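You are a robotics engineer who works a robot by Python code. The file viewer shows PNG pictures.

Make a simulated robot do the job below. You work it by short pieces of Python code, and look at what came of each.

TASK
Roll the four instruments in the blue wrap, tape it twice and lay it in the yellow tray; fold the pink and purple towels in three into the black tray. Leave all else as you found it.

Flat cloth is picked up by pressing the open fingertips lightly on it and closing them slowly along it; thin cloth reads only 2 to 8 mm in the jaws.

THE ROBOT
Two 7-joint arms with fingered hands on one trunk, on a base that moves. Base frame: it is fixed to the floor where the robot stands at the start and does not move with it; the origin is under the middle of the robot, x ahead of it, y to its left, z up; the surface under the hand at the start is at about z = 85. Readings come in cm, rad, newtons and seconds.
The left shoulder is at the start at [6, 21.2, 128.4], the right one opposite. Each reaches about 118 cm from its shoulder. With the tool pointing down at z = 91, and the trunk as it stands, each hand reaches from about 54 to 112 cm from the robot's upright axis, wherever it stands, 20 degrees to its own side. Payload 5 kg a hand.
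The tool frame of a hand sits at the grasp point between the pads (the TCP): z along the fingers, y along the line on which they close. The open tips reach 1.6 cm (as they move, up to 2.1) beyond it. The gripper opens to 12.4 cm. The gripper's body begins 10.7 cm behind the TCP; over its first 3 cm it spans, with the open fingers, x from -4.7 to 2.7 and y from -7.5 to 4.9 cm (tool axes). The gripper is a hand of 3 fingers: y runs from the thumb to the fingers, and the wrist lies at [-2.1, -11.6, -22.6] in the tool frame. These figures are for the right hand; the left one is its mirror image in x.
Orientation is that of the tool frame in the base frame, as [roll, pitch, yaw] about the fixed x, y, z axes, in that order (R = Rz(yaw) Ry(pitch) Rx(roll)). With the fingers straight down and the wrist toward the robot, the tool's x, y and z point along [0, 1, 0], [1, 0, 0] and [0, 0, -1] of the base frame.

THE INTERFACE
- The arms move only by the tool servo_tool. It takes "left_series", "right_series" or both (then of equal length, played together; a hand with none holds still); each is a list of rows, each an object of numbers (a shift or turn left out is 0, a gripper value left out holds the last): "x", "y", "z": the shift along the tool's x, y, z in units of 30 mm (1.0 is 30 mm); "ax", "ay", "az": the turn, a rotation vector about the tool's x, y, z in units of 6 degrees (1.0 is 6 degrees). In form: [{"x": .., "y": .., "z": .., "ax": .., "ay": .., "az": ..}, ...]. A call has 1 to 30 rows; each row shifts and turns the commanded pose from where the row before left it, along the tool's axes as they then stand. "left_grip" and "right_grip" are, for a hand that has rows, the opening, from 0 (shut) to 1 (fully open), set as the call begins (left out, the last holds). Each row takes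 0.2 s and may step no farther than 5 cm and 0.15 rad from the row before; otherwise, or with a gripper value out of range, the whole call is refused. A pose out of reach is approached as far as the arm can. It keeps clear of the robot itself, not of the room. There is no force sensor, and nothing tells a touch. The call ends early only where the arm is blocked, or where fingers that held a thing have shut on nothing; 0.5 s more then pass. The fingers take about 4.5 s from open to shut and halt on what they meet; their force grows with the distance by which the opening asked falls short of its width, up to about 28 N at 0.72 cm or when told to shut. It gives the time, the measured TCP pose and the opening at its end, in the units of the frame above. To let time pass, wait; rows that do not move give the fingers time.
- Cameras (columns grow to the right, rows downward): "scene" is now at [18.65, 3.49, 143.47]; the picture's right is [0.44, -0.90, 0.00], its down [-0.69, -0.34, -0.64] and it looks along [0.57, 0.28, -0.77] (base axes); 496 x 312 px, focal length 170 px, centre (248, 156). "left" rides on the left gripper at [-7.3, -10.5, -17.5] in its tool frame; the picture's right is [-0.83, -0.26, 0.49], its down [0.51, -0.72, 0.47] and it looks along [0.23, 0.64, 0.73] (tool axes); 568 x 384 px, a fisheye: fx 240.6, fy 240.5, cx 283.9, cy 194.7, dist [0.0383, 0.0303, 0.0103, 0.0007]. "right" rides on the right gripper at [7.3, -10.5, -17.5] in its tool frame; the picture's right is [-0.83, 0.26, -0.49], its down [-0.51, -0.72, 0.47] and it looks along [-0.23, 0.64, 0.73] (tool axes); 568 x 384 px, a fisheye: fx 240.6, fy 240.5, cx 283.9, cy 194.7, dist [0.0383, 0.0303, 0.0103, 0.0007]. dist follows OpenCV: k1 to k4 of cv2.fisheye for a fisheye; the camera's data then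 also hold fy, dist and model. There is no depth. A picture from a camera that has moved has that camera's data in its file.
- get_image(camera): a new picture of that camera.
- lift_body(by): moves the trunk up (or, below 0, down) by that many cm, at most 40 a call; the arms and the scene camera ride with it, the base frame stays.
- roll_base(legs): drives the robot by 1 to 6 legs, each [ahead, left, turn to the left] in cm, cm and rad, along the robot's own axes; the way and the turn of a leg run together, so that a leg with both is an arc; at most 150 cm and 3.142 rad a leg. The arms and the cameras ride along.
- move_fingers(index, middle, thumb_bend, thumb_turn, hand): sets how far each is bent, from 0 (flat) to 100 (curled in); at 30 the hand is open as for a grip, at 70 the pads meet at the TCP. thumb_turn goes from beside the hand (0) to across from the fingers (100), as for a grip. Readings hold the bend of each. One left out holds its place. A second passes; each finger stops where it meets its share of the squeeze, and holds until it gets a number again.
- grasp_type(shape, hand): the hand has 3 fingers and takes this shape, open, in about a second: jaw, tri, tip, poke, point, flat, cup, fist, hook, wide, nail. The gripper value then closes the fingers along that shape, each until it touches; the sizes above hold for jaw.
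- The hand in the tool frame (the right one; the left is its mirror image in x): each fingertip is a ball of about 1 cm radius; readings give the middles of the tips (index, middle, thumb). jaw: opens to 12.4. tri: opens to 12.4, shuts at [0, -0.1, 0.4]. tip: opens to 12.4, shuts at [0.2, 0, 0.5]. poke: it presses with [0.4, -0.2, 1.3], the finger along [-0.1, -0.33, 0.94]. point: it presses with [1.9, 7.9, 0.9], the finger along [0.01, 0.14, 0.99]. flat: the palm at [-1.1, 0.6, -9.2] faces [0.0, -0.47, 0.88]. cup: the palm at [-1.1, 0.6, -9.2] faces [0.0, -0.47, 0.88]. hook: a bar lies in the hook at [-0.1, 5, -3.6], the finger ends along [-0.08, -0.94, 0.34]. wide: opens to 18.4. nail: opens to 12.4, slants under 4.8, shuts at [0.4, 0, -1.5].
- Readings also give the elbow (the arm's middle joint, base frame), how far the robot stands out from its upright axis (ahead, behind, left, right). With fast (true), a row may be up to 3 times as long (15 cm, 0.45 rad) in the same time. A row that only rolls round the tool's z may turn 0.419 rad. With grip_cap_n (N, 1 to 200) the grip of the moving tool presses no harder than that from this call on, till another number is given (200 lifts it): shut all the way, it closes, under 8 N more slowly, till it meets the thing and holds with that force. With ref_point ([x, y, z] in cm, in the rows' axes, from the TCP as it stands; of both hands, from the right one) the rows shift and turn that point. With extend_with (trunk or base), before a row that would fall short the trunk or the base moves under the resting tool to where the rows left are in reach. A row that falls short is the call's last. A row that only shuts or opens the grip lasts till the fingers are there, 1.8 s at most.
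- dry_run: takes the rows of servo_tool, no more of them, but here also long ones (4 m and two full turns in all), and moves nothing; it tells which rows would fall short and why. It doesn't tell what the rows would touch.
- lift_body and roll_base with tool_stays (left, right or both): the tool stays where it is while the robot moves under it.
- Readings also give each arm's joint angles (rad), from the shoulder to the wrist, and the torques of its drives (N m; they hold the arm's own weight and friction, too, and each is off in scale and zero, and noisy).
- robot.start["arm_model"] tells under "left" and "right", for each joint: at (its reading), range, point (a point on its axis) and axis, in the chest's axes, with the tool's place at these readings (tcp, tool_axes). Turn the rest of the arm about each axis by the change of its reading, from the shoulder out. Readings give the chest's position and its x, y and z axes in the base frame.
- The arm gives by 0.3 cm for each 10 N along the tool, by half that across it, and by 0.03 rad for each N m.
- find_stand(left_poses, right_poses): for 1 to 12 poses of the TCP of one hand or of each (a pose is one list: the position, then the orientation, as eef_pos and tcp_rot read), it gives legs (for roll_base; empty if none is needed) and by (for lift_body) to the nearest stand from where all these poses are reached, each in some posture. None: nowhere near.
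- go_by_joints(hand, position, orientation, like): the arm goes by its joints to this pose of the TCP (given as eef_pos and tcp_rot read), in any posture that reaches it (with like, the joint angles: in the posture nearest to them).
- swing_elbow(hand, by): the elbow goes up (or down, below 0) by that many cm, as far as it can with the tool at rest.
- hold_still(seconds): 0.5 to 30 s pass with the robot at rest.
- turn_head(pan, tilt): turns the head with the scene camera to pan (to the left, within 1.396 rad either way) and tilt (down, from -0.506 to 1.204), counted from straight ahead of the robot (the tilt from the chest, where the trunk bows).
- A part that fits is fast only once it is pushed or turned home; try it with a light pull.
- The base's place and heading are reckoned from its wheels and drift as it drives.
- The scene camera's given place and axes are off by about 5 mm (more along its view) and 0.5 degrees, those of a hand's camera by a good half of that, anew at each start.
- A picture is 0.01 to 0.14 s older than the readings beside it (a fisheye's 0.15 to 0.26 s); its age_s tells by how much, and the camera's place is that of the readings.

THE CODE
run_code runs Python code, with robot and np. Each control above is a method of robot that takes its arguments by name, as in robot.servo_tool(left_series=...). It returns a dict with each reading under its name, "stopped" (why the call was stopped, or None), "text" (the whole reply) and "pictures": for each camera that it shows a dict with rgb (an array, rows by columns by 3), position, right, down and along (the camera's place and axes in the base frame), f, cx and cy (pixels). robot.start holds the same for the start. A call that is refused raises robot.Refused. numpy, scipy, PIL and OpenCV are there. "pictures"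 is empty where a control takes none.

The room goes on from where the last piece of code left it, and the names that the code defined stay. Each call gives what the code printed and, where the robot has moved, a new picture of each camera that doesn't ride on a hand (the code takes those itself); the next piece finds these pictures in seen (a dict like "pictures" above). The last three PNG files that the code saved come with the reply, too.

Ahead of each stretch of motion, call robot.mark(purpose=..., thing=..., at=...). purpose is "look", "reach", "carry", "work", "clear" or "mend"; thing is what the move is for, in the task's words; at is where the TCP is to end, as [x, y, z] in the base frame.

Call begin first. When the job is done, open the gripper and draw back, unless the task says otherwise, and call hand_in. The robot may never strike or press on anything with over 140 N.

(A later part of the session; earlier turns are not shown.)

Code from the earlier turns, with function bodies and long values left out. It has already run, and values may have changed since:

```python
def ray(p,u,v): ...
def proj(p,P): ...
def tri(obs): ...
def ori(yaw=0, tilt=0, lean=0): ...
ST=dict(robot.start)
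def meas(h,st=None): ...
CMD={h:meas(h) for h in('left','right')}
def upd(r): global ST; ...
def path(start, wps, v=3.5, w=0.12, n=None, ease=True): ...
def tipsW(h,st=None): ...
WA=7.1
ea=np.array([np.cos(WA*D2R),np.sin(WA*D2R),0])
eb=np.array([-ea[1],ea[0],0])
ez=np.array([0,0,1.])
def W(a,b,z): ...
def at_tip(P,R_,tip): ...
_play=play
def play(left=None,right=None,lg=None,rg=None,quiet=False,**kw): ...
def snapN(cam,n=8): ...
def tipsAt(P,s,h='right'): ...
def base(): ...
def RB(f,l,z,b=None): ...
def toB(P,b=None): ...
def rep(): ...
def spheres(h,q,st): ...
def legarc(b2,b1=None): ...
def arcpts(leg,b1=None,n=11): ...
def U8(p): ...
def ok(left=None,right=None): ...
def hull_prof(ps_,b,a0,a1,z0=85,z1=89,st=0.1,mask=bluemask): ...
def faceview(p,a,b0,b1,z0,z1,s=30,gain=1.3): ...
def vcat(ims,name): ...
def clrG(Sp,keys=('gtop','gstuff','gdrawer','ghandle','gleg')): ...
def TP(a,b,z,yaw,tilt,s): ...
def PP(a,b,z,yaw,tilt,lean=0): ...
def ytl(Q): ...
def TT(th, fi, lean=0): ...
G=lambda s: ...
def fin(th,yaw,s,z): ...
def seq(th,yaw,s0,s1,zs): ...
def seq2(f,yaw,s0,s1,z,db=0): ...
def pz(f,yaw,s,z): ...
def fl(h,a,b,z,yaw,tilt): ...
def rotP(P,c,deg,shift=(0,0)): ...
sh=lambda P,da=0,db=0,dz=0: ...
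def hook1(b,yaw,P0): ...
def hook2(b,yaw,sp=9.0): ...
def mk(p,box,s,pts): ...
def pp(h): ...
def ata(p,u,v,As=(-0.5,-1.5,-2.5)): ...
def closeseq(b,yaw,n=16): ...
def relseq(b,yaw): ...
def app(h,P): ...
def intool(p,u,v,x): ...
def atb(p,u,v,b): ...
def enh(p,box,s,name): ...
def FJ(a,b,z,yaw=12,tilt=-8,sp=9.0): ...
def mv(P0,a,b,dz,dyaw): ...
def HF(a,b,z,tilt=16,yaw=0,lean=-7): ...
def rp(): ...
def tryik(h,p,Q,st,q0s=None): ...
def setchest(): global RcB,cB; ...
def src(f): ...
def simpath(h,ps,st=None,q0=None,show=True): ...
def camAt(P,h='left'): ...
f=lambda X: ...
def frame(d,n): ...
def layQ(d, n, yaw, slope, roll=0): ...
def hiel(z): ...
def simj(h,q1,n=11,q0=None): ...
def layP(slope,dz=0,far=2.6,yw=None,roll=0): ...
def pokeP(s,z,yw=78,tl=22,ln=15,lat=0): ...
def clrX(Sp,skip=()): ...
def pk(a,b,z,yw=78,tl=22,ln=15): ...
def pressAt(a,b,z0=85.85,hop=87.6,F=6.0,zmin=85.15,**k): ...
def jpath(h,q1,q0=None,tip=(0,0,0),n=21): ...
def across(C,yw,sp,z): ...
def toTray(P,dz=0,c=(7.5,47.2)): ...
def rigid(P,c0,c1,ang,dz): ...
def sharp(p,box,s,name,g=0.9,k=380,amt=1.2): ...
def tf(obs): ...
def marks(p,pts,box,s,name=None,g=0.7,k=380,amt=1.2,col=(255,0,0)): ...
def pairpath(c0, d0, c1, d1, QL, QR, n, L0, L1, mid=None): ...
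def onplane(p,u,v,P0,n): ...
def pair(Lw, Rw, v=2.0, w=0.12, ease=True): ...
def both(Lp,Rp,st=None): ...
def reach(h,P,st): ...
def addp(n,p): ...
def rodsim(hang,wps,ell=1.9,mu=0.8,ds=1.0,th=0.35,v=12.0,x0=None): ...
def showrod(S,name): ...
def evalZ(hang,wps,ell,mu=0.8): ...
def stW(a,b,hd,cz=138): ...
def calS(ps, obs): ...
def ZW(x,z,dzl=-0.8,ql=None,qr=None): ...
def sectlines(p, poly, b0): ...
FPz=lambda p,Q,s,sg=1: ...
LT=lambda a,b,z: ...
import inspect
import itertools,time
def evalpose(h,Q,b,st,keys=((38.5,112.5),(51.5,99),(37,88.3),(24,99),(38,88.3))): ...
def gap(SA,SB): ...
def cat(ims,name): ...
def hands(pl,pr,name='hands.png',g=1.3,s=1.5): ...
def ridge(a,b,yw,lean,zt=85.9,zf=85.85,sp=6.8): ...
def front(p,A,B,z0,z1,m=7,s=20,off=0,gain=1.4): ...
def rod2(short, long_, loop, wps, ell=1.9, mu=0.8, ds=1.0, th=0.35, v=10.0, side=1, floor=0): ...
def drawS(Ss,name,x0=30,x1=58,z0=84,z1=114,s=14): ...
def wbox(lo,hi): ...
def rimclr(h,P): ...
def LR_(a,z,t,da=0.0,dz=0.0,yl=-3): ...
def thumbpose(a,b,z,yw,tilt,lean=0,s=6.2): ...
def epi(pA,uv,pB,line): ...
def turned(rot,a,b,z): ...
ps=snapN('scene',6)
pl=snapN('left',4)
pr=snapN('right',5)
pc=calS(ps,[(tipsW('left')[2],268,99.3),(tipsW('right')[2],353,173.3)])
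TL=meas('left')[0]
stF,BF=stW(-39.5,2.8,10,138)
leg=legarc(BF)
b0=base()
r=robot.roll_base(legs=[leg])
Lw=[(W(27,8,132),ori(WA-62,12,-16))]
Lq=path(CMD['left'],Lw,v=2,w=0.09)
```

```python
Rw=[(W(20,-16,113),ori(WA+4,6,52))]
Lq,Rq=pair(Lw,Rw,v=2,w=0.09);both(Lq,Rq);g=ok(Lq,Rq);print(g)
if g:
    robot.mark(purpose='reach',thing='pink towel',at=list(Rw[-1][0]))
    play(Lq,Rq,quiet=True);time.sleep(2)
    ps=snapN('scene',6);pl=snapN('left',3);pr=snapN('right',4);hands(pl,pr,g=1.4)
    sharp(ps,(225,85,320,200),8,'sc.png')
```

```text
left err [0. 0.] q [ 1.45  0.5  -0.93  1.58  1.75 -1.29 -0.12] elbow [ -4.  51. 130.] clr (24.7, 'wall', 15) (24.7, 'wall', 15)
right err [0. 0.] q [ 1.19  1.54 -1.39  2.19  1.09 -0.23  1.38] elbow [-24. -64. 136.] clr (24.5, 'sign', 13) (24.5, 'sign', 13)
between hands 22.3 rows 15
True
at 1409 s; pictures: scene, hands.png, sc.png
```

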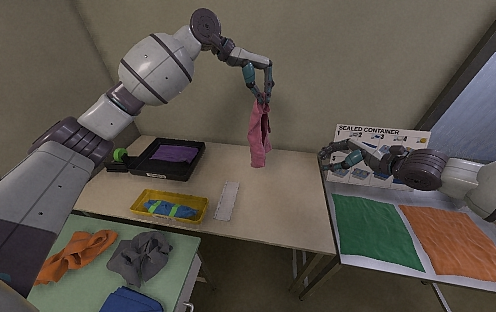

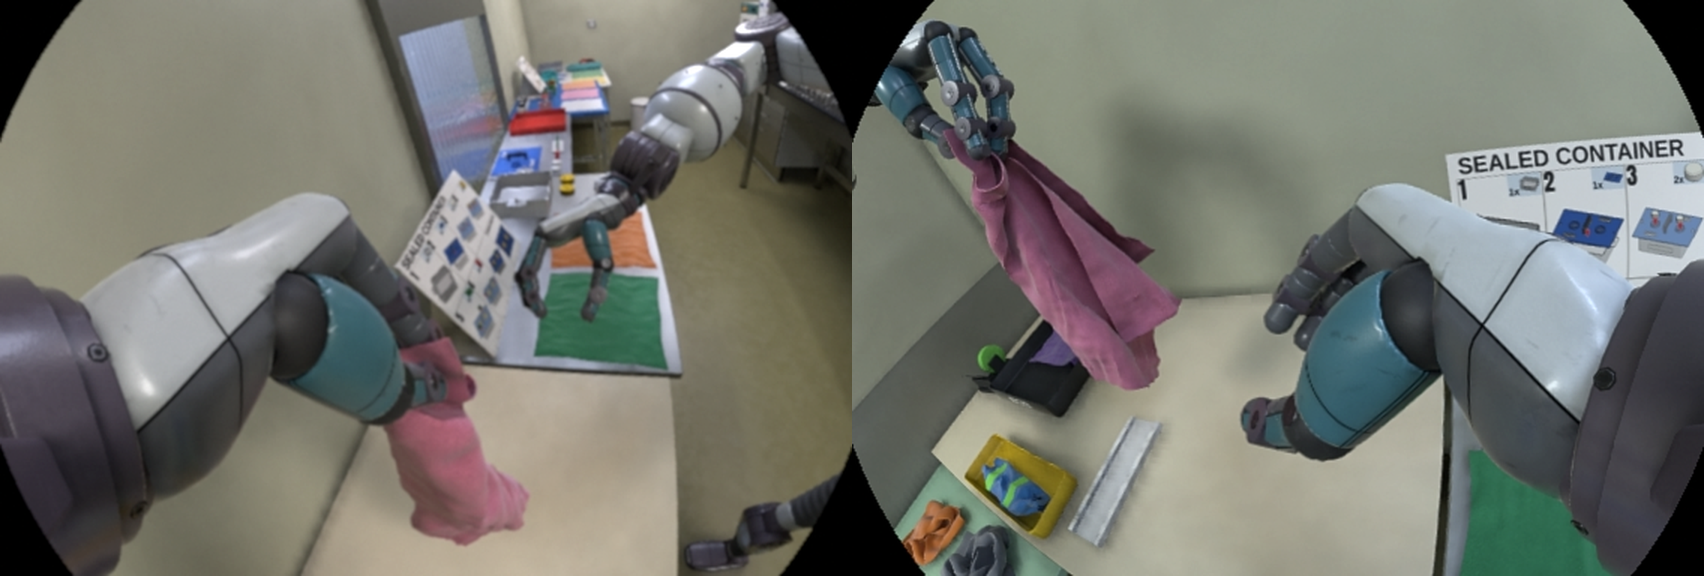

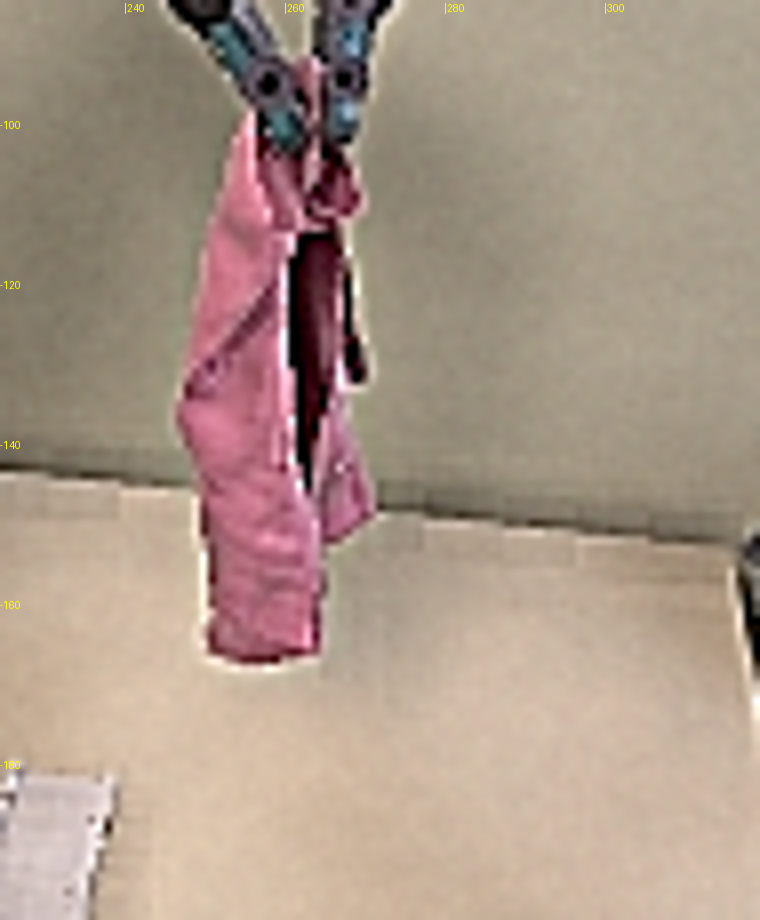

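```python
sharp(pr,(55,75,235,275),5,'r.png',g=0.8);sharp(pl,(245,210,365,375),6,'l.png',g=0.8)
print(proj(ps,tipsW('left')[2]),proj(ps,tipsW('right')[2]),f(pr['position']),f(pl['position']))
```

```text
[262.50942579 101.22573667] [326.49596832 170.03216961] [  8.15 -25.13 128.75] [ 17.9   18.93 148.37]
at 1409 s; pictures: r.png, l.png
```

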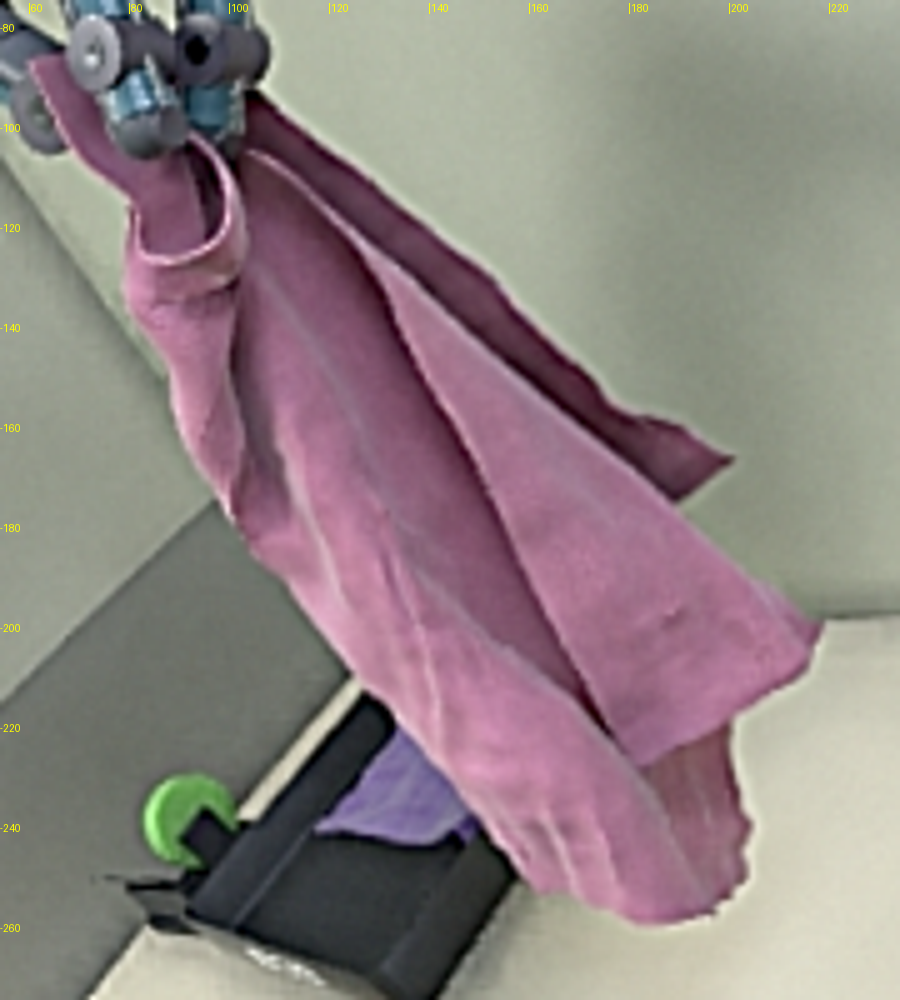

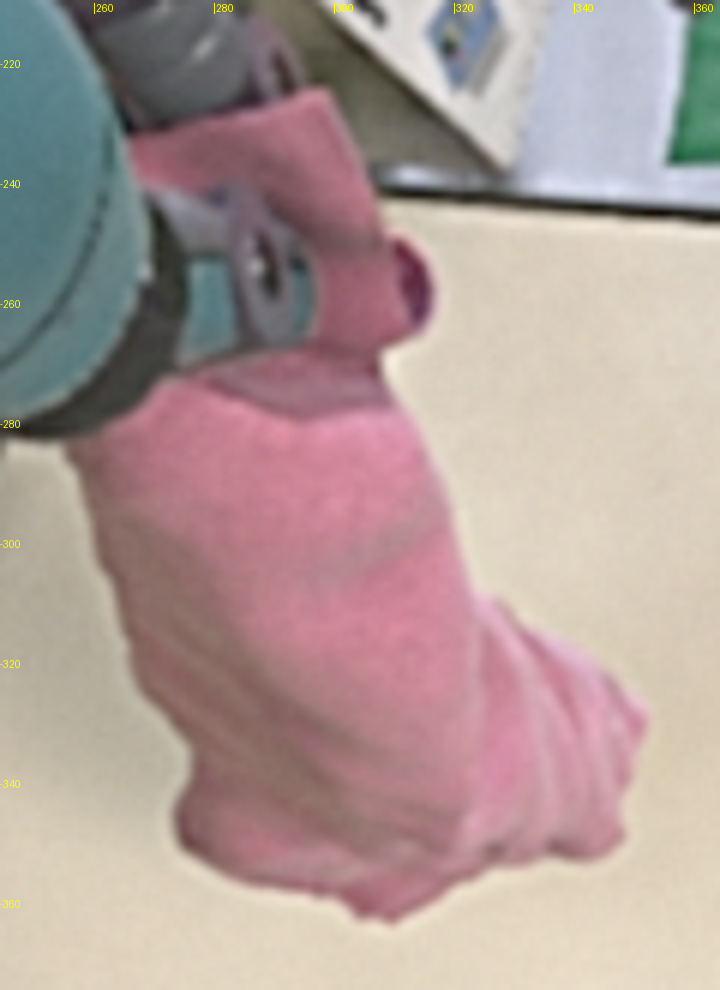

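```python
pc=calS(ps,[(tipsW('left')[2],260.3,100.5),(tipsW('right')[2],324.3,168)])
for nm,X in dict(S=W(23.2,4.1,105.2),bot=W(26.9,12.5,96.2),K=W(37.3,9.2,111.3)).items():print(nm,proj(pr,X).round(),proj(pl,X).round(),proj(pc,X).round())
TL=meas('left')[0]
for nm,obs in dict(K=[(pr,201,166),(pc,269.5,132)],Sfold=[(pr,219,199),(pc,271.3,148.5)],Sf2=[(pr,219,199),(pl,329,309)],inner=[(pr,181,228),(pc,264.5,152.5)],tubeR=[(pr,197,257),(pc,264,166),(pl,352,329)],tubeL=[(pr,162,252.5),(pc,250.5,165.5)]).items():
    X,res=tri(obs);print(nm,f(X),res,round(np.linalg.norm(X-TL),1),proj(pr,X).round(),proj(pl,X).round())
```

```text
S [195. 253.] [351. 312.] [268. 164.]
bot [199. 261.] [328. 363.] [249. 171.]
K [196. 173.] [260. 313.] [259. 133.]
K [ 35.16   4.56 113.67] [0.12 0.12] 20.3 [201. 167.] [276. 285.]
Sfold [ 32.87   3.07 107.06] [0.68 0.68] 26.1 [219. 203.] [300. 296.]
Sf2 [ 29.56   3.11 107.62] [3.05 3.05] 25.0 [209. 214.] [317. 298.]
inner [ 25.42   5.78 109.26] [0.36 0.36] 22.9 [181. 226.] [335. 312.]
tubeR [ 23.44   5.9  103.17] [0.41 0.61 0.93] 29.1 [195. 258.] [349. 325.]
tubeL [ 21.71  11.17 105.65] [0.43 0.43] 27.0 [162. 255.] [352. 352.]
at 1409 s; pictures: none, as the robot has not moved
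```

```python
pr0=pr;pc0=pc;pl0=pl
QR=ori(WA+12,0,55);K0=W(35.3,6.4,115.6)
pre=(K0-QR[:,2]*10+ea*0.5,QR);print(f(pre[0]))
Rq=path(CMD['right'],[pre],v=2.2);both(None,Rq+path(pre,[(K0,QR)]));g=ok(None,Rq+path(pre,[(K0,QR)]));print(g)
if g:
    robot.mark(purpose='reach',thing='pink towel',at=list(pre[0]))
    play(None,Rq,quiet=True)
    ps=snapN('scene',5);pl=snapN('left',3);pr=snapN('right',4);hands(pl,pr,g=1.4)
    sharp(pr,(90,120,320,340),4,'r.png',g=0.8)
```

```text
[ 37.5   -1.61 121.34]
right err [0. 0.] q [ 1.36  0.93 -1.35  1.73  1.55 -0.47  0.97] elbow [ -1. -49. 128.] clr (14.3, 'wall', 13) (14.3, 'wall', 13)
between hands 8.6 rows 19
True
at 1412 s; pictures: scene, hands.png, r.png
```

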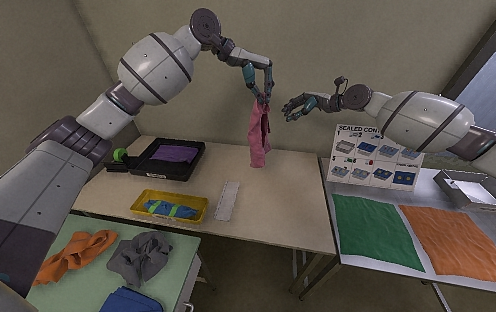

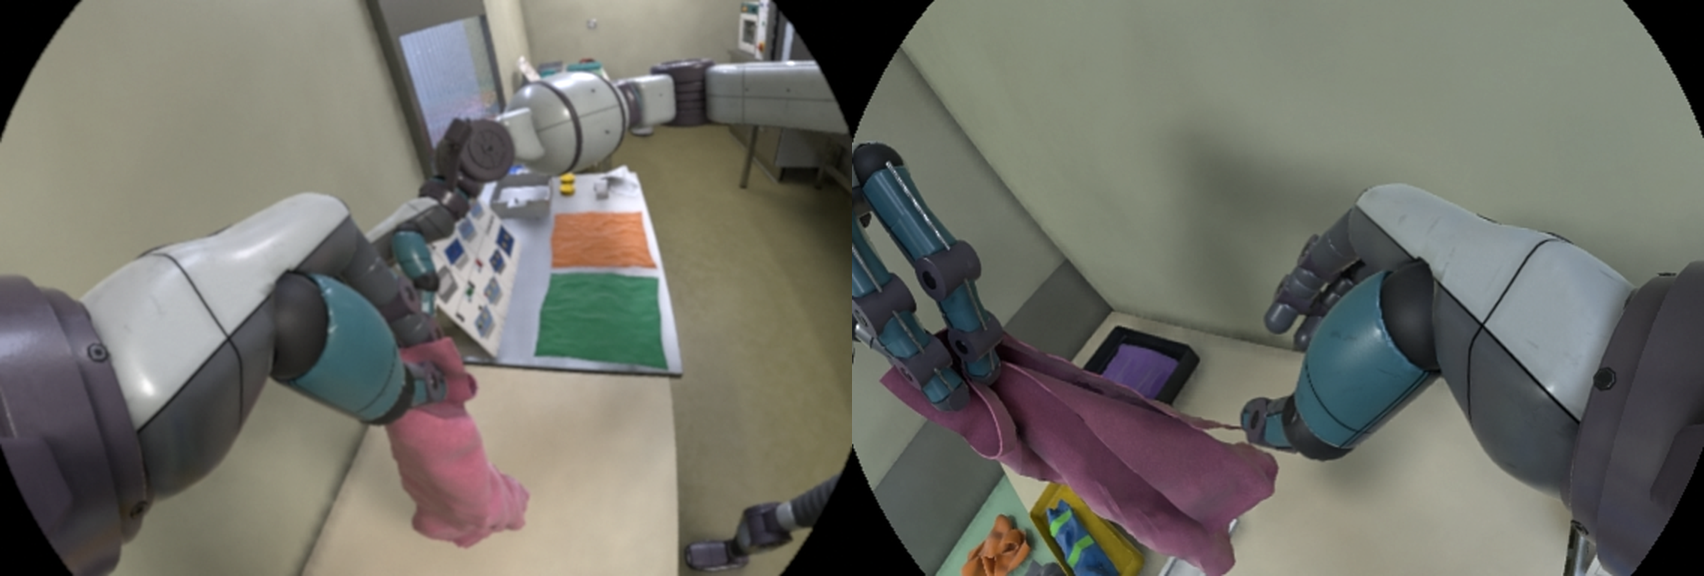

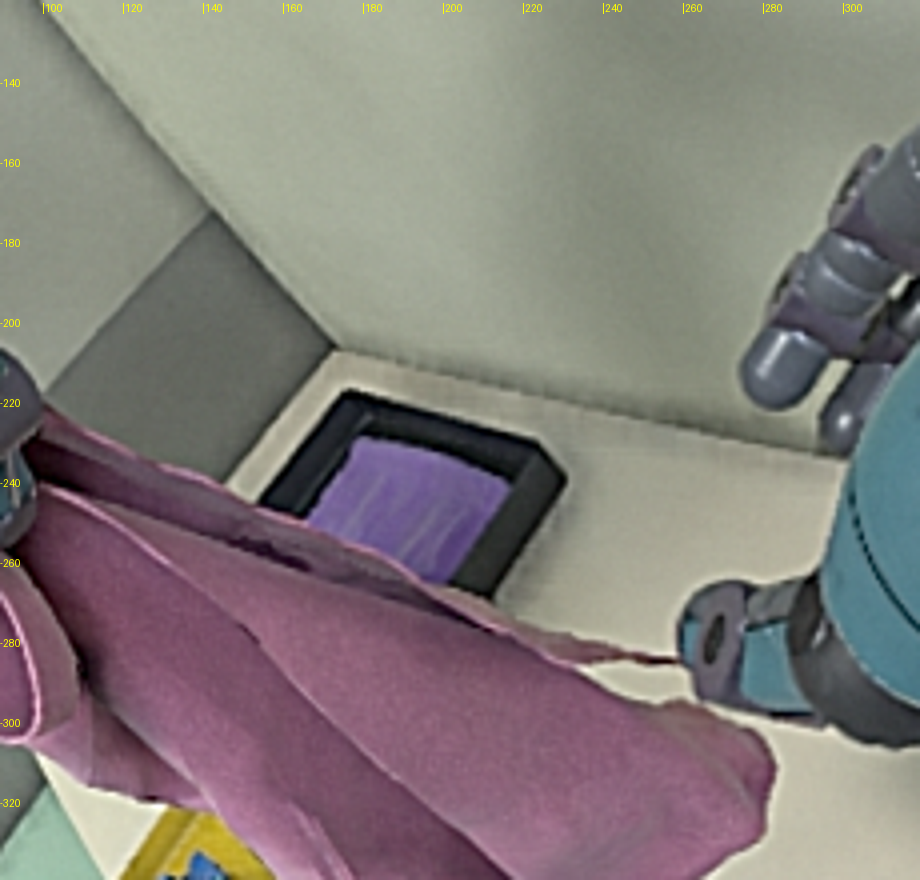

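```python
print(f(pr['position']))
K=tf([(pr0,201,166),(pr,260,284.5)])
Ka=epi(pr0,(181,157),pr,[(200,266),(255,283)]);Kb=epi(pr0,(190,159.3),pr,[(200,266),(258,284)]);Kc=epi(pr0,(152,129),pr,[(140,240),(230,279)])
Kd=epi(pr0,(189.5,175),pr,[(225,284.5),(259,285.5)])
for uv in[(219,199),(200,182),(180,166.5)]: epi(pr0,uv,pr,[(200,274),(283,310)] if uv[0]<210 else [(262,295),(283,310)])
```

```text
[ 29.22 -13.76 137.42]
[ 34.96   4.41 113.92] [0.12 0.12] dist from right tcp 9.9
(181, 157) [2.0000e-02 2.3272e+02 2.7611e+02] [ 33.93   6.26 116.96]
(190, 159.3) [1.0000e-02 2.4625e+02 2.8035e+02] [ 34.28   5.01 115.97]
(152, 129) [1.0000e-02 1.8557e+02 2.5975e+02] [ 31.97   6.25 123.72]
(189.5, 175) [1.0000e-02 2.4480e+02 2.8508e+02] [ 34.33   7.49 112.91]
(219, 199) [3.00e-02 2.83e+02 3.10e+02] [ 34.23   4.18 106.8 ]
(200, 182) [1.0000e-02 2.5989e+02 2.9997e+02] [ 33.51   5.1  111.63]
(180, 166.5) [2.0000e-02 2.3257e+02 2.8813e+02] [ 32.79   6.41 115.82]
at 1412 s; pictures: none, as the robot has not moved
```

```python
QR=ori(WA+10,0,55);sp=5.4
def thp(a,b,z):return at_tip(W(a,b,z),QR,[-0.03,-sp/2-0.05,0.4])
P1=thp(33.8,1.2,115.6);P2=thp(33.85,4.6,115.1);P3=thp(34.1,6.9,115.2)
Rq=path(CMD['right'],[P1,P2],v=1.2);both(None,Rq+[P3]);print(tipsAt(P3,sp))
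robot.mark(purpose='reach',thing='pink towel',at=list(P3[0]))
play(None,Rq,rg=G(sp+0.3),quiet=True)
print([f(t) for t in tipsW('right')])
pr=snapN('right',3);sharp(pr,(150,170,340,340),5,'r.png',g=0.8)
```

```text
right err [0. 0.] q [ 1.39  0.91 -1.38  1.71  1.49 -0.45  1.05] elbow [  0. -48. 129.] clr (14.4, 'wall', 13) (14.4, 'wall', 13)
between hands 7.8 rows 12
[[ 39.25   8.36 115.83]
 [ 39.61   7.04 113.86]
 [ 34.05   6.88 115.24]]
[array([ 39.28,   6.14, 115.71]), array([ 39.51,   4.71, 113.73]), array([ 33.69,   4.54, 115.12])]
at 1415 s; pictures: scene, r.png
```

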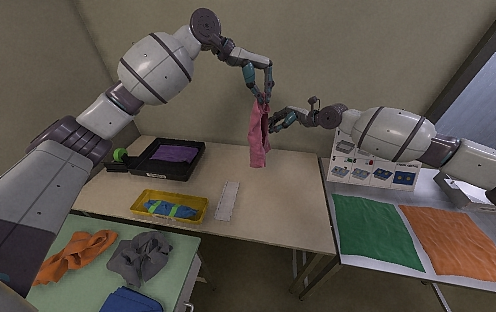

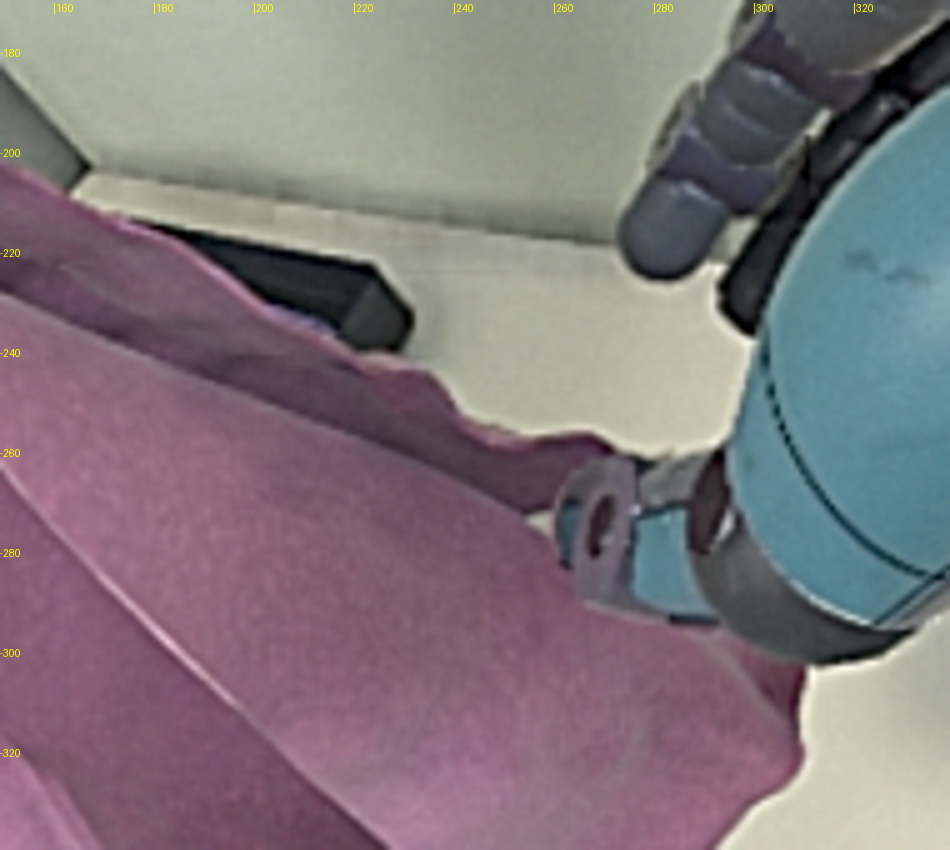

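```python
P3=thp(34.5,7.0,115.5)
play(None,path(CMD['right'],[P3],n=4),quiet=True)
pr=snapN('right',3);ps=snapN('scene',4);sharp(pr,(150,170,340,340),5,'r.png',g=0.8);sharp(ps,(240,100,300,175),12,'sc.png')
```

```text
at 1417 s; pictures: scene, r.png, sc.png
```

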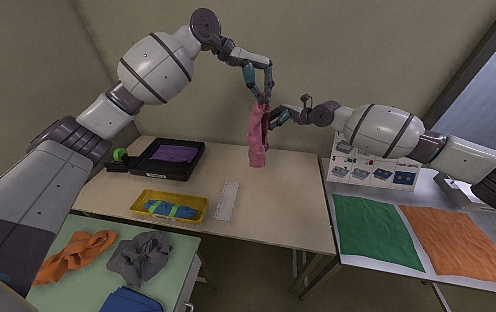

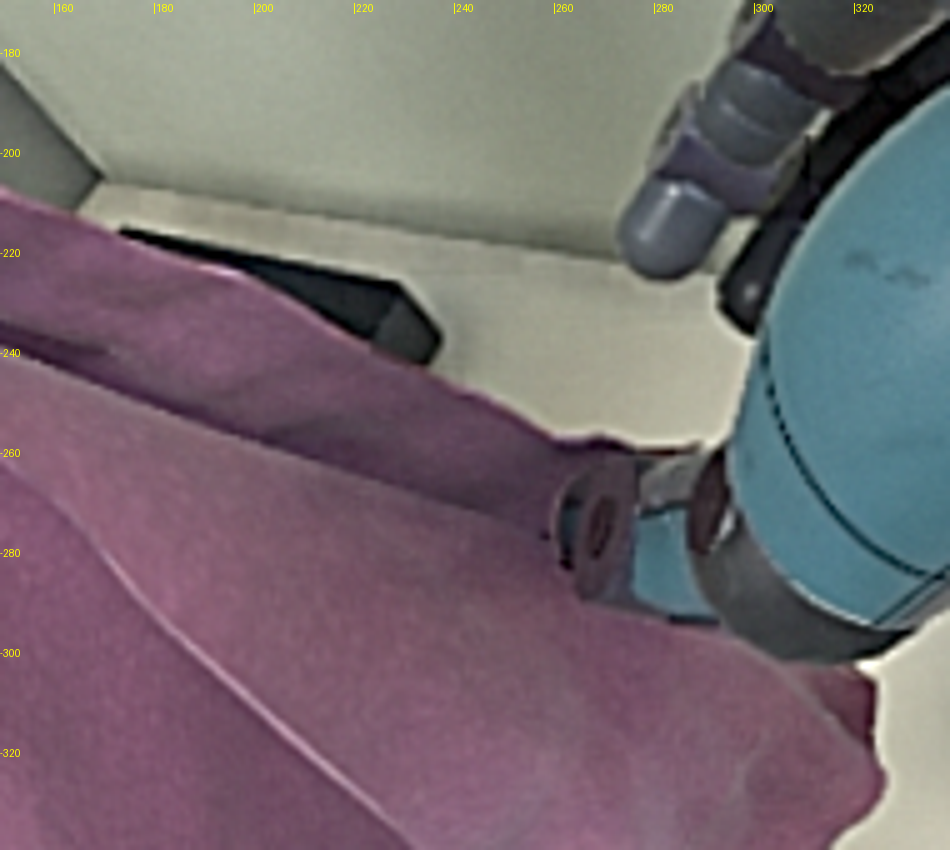

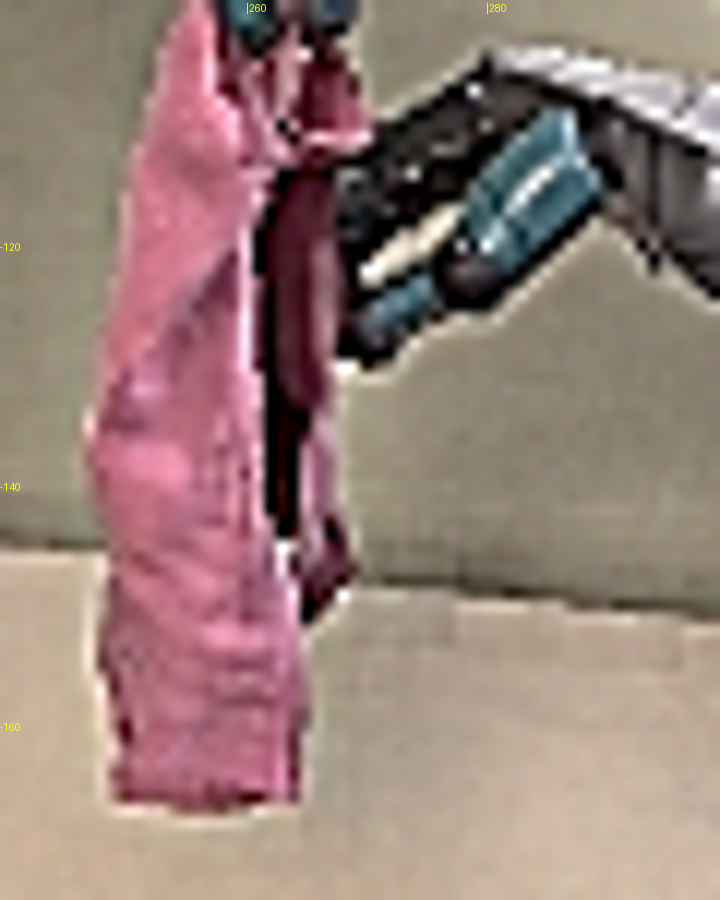

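```python
p_,R_=meas('right');print(ST['right_fingertips'])
for yy in(-1.9,-1.6,-1.2):
    o=R_.T@(pr['position']-p_);row=[]
    for uv in[(230,243),(258,257),(270,256),(288,258)]:
        d=R_.T@ray(pr,*uv);X=o+d*(yy-o[1])/d[1];row.append(X.round(1).tolist())
    print(yy,row)
```

```text
[[0.82, 2.87, 0.55], [-1.63, 2.85, 0.5], [-0.01, -2.91, 0.39]]
-1.9 [[4.4, -1.9, 1.5], [1.6, -1.9, 1.3], [1.1, -1.9, 0.0], [-0.0, -1.9, -1.1]]
-1.6 [[4.3, -1.6, 2.1], [1.5, -1.6, 2.0], [0.9, -1.6, 0.6], [-0.3, -1.6, -0.6]]
-1.2 [[4.2, -1.2, 3.0], [1.2, -1.2, 2.8], [0.6, -1.2, 1.5], [-0.6, -1.2, 0.2]]
at 1417 s; pictures: none, as the robot has not moved
```

```python
Pe=at_tip(W(35.0,8.2,115.0),QR,[0,-1.05,0.4])
Rq=path(CMD['right'],[Pe],n=5,ease=False)+[Pe]*4
play(None,Rq,rg=0,grip_cap_n=24)
Pn=(Pe[0]-eb*4+ea*1.5+ez*1.5,QR)
robot.mark(purpose='work',thing='pink towel',at=list(Pn[0]))
play(None,path(Pe,[Pn],v=1.3),quiet=True)
pr=snapN('right',3);ps=snapN('scene',4);sharp(pr,(130,170,340,350),5,'r.png',g=0.8);sharp(ps,(240,90,300,175),11,'sc.png')
```

```text
right t 1418.9 pos [ 86.     6.8  115.25] err [-0.01  0.04  0.02] rot err [ 0. -0. -0.] w 0.0 tips [[0.78, 0.46, 0.6], [-1.49, -0.1, 0.29], [-0.12, -1.04, 0.43]] 
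   q [1.389, 0.901, -1.395, 1.728, 1.429, -0.442, 1.112] tau [42.63, 3.71, 21.66, 3.32, -0.11, 1.42, -0.02] elbow [58.09, -53.4, 128.7] bend [70.0, 72.0, 70.0, 100.0]
at 1421 s; pictures: scene, r.png, sc.png
```

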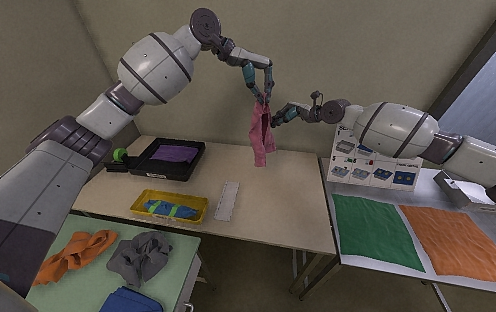

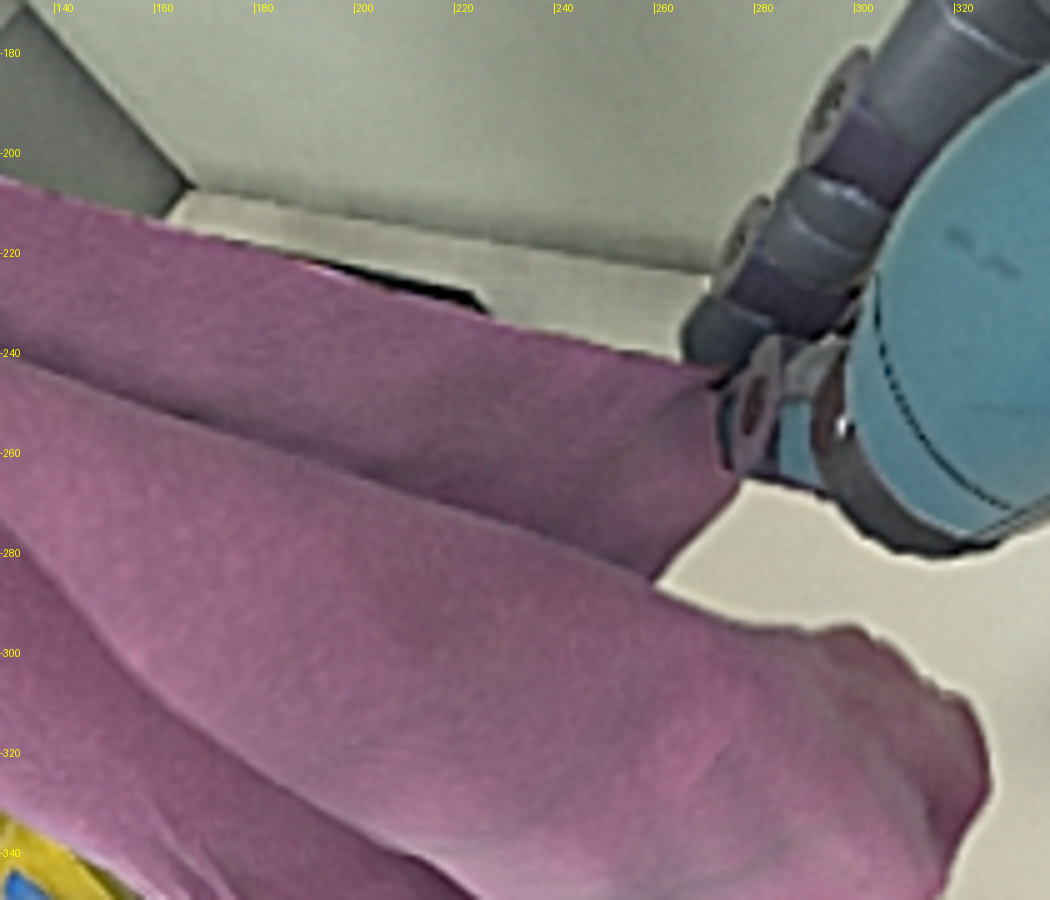

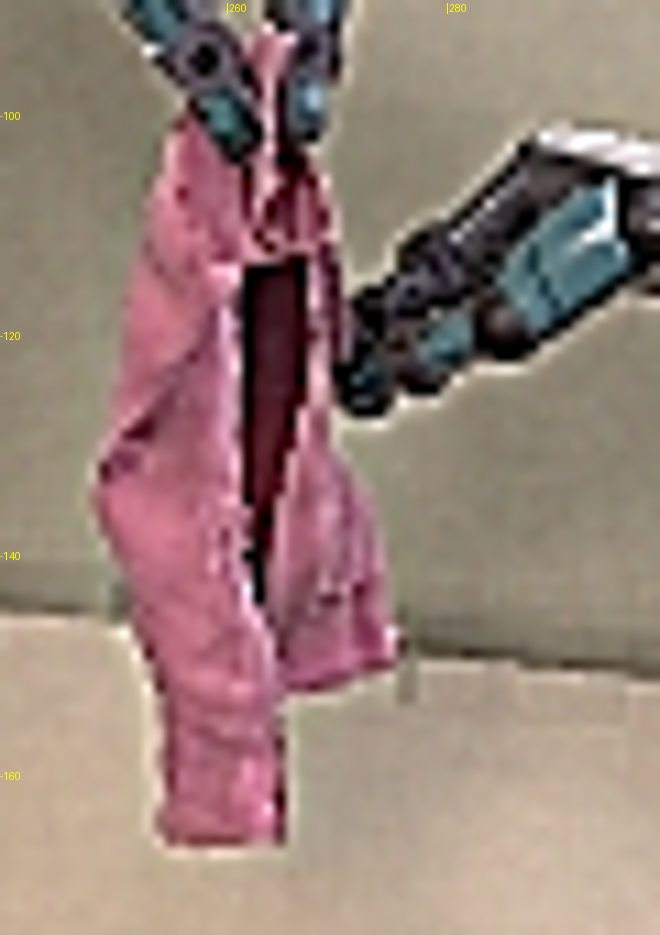

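```python
c0=(CMD['left'][0]+CMD['right'][0])/2;d0=CMD['right'][0]-CMD['left'][0];L0_=np.linalg.norm(d0);d0/=L0_
c1=W(43,-2.5,127);d1=-eb.copy()
QL1=ori(WA-72,8,-8);QR1=ori(WA+0,8,32)
Lq,Rq=pairpath(c0,d0,c1,d1,(CMD['left'][1],QL1),(CMD['right'][1],QR1),16,L0_,19.8)
both(Lq,Rq);g=ok(Lq,Rq);print(g,L0_)
```

```text
left err [0. 0.] q [ 1.59  0.18 -1.02  0.86  1.77 -1.41 -0.73] elbow [  3.  37. 135.] clr (9.3, 'wall', 15) (9.3, 'wall', 15)
right err [0. 0.] q [ 1.63  1.09 -1.37  1.73  1.23 -0.85  1.15] elbow [ -4. -54. 137.] clr (10.7, 'wall', 13) (10.7, 'wall', 13)
between hands 10.1 rows 16
True 18.99696820341741
at 1421 s; pictures: scene
```

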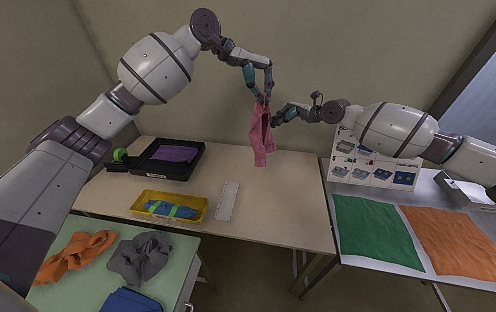

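```python
robot.mark(purpose='work',thing='pink towel',at=list(Rq[-1][0]))
play(Lq,Rq,quiet=True);time.sleep(2)
ps=snapN('scene',6);pl=snapN('left',3);pr=snapN('right',3);hands(pl,pr,g=1.4)
sharp(ps,(225,80,330,190),8,'sc.png')
```

```text
at 1431 s; pictures: scene, hands.png, sc.png
```

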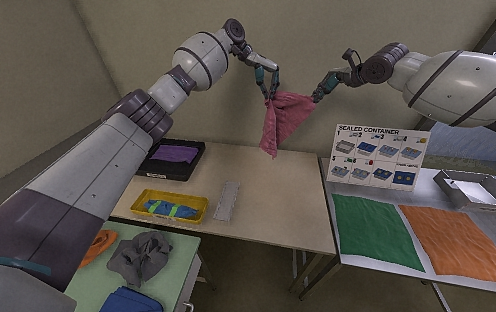

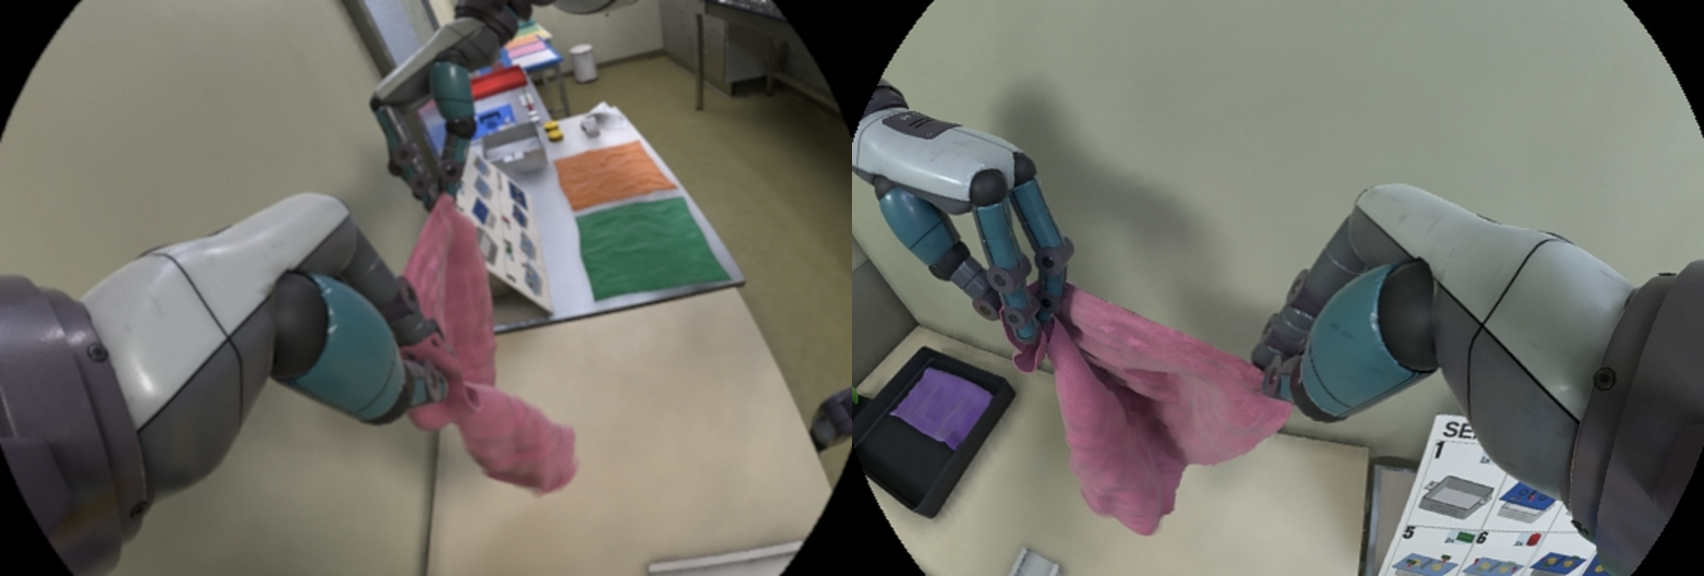

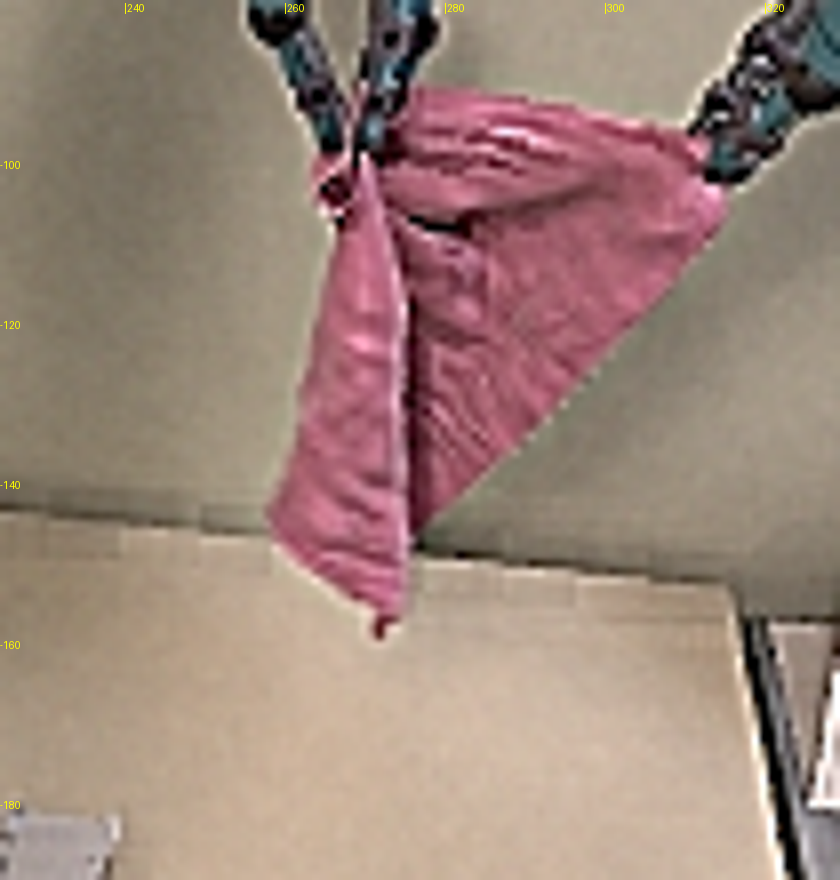

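```python
sharp(pr,(70,150,230,300),6,'r.png',g=0.7);sharp(pl,(230,120,400,340),4,'l.png',g=0.7)
sharp(pl0,(245,200,335,290),9,'l0.png',g=0.7)
```

```text
at 1431 s; pictures: r.png, l.png, l0.png
```

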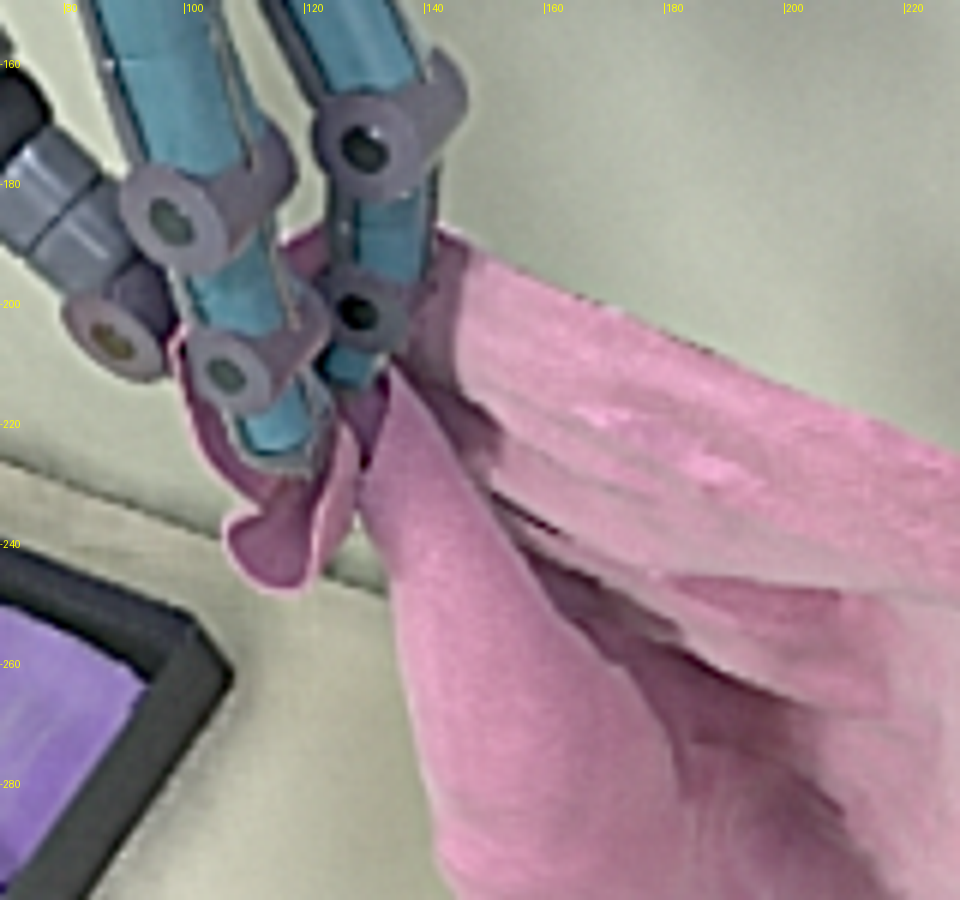

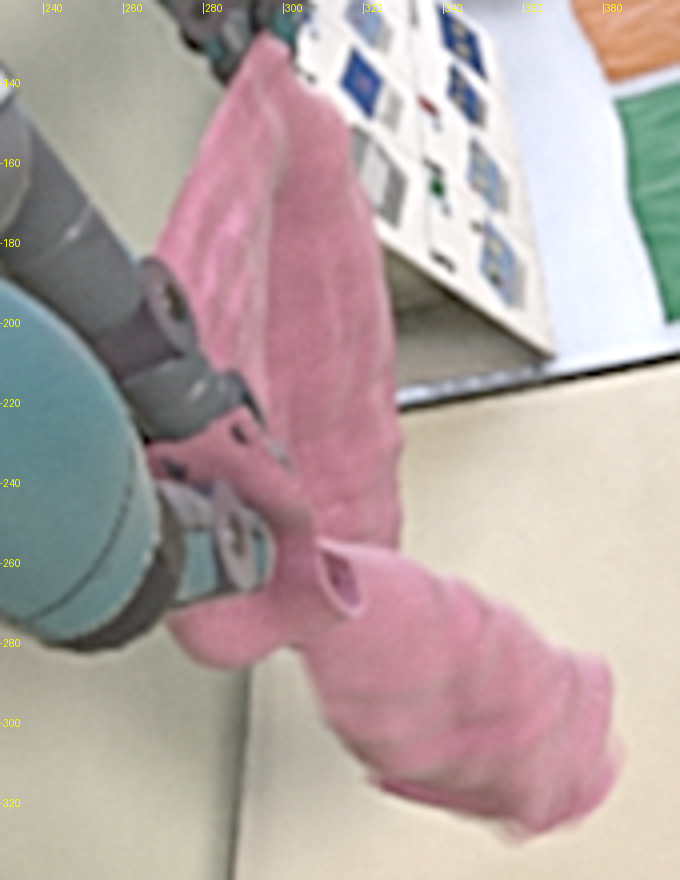

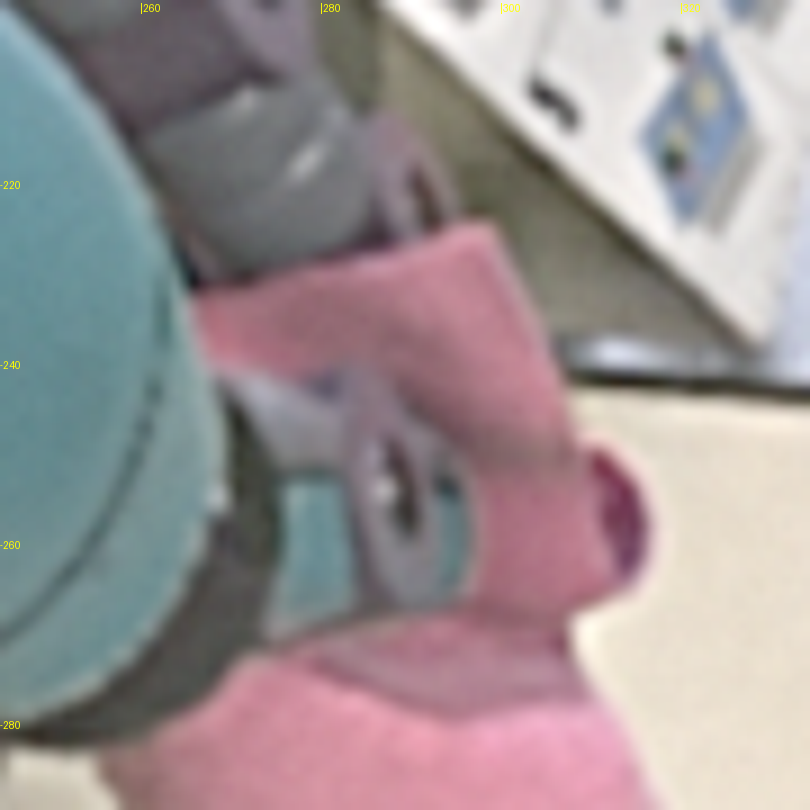

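```python
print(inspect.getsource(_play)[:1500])
robot.mark(purpose='mend',thing='pink towel',at=list(meas('left')[0]))
r=robot.move_fingers(middle=52,hand='left');upd(r);print(r['stopped'],ST['left_fingertips'])
time.sleep(1.5)
ps=snapN('scene',4);pl=snapN('left',2);pr=snapN('right',2);hands(pl,pr,g=1.4)
```

```text
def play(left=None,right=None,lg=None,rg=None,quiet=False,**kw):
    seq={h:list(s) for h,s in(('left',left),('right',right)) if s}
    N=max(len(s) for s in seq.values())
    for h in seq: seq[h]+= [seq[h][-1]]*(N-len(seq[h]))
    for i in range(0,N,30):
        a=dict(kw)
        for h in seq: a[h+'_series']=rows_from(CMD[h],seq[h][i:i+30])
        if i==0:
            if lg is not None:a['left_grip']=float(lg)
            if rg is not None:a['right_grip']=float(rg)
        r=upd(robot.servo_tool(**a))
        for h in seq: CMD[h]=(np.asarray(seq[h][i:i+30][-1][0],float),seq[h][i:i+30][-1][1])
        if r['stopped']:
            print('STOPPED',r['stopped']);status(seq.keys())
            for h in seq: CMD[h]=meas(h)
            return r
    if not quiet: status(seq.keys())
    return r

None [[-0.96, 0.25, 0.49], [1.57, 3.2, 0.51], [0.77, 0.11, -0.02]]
at 1436 s; pictures: scene, hands.png
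```

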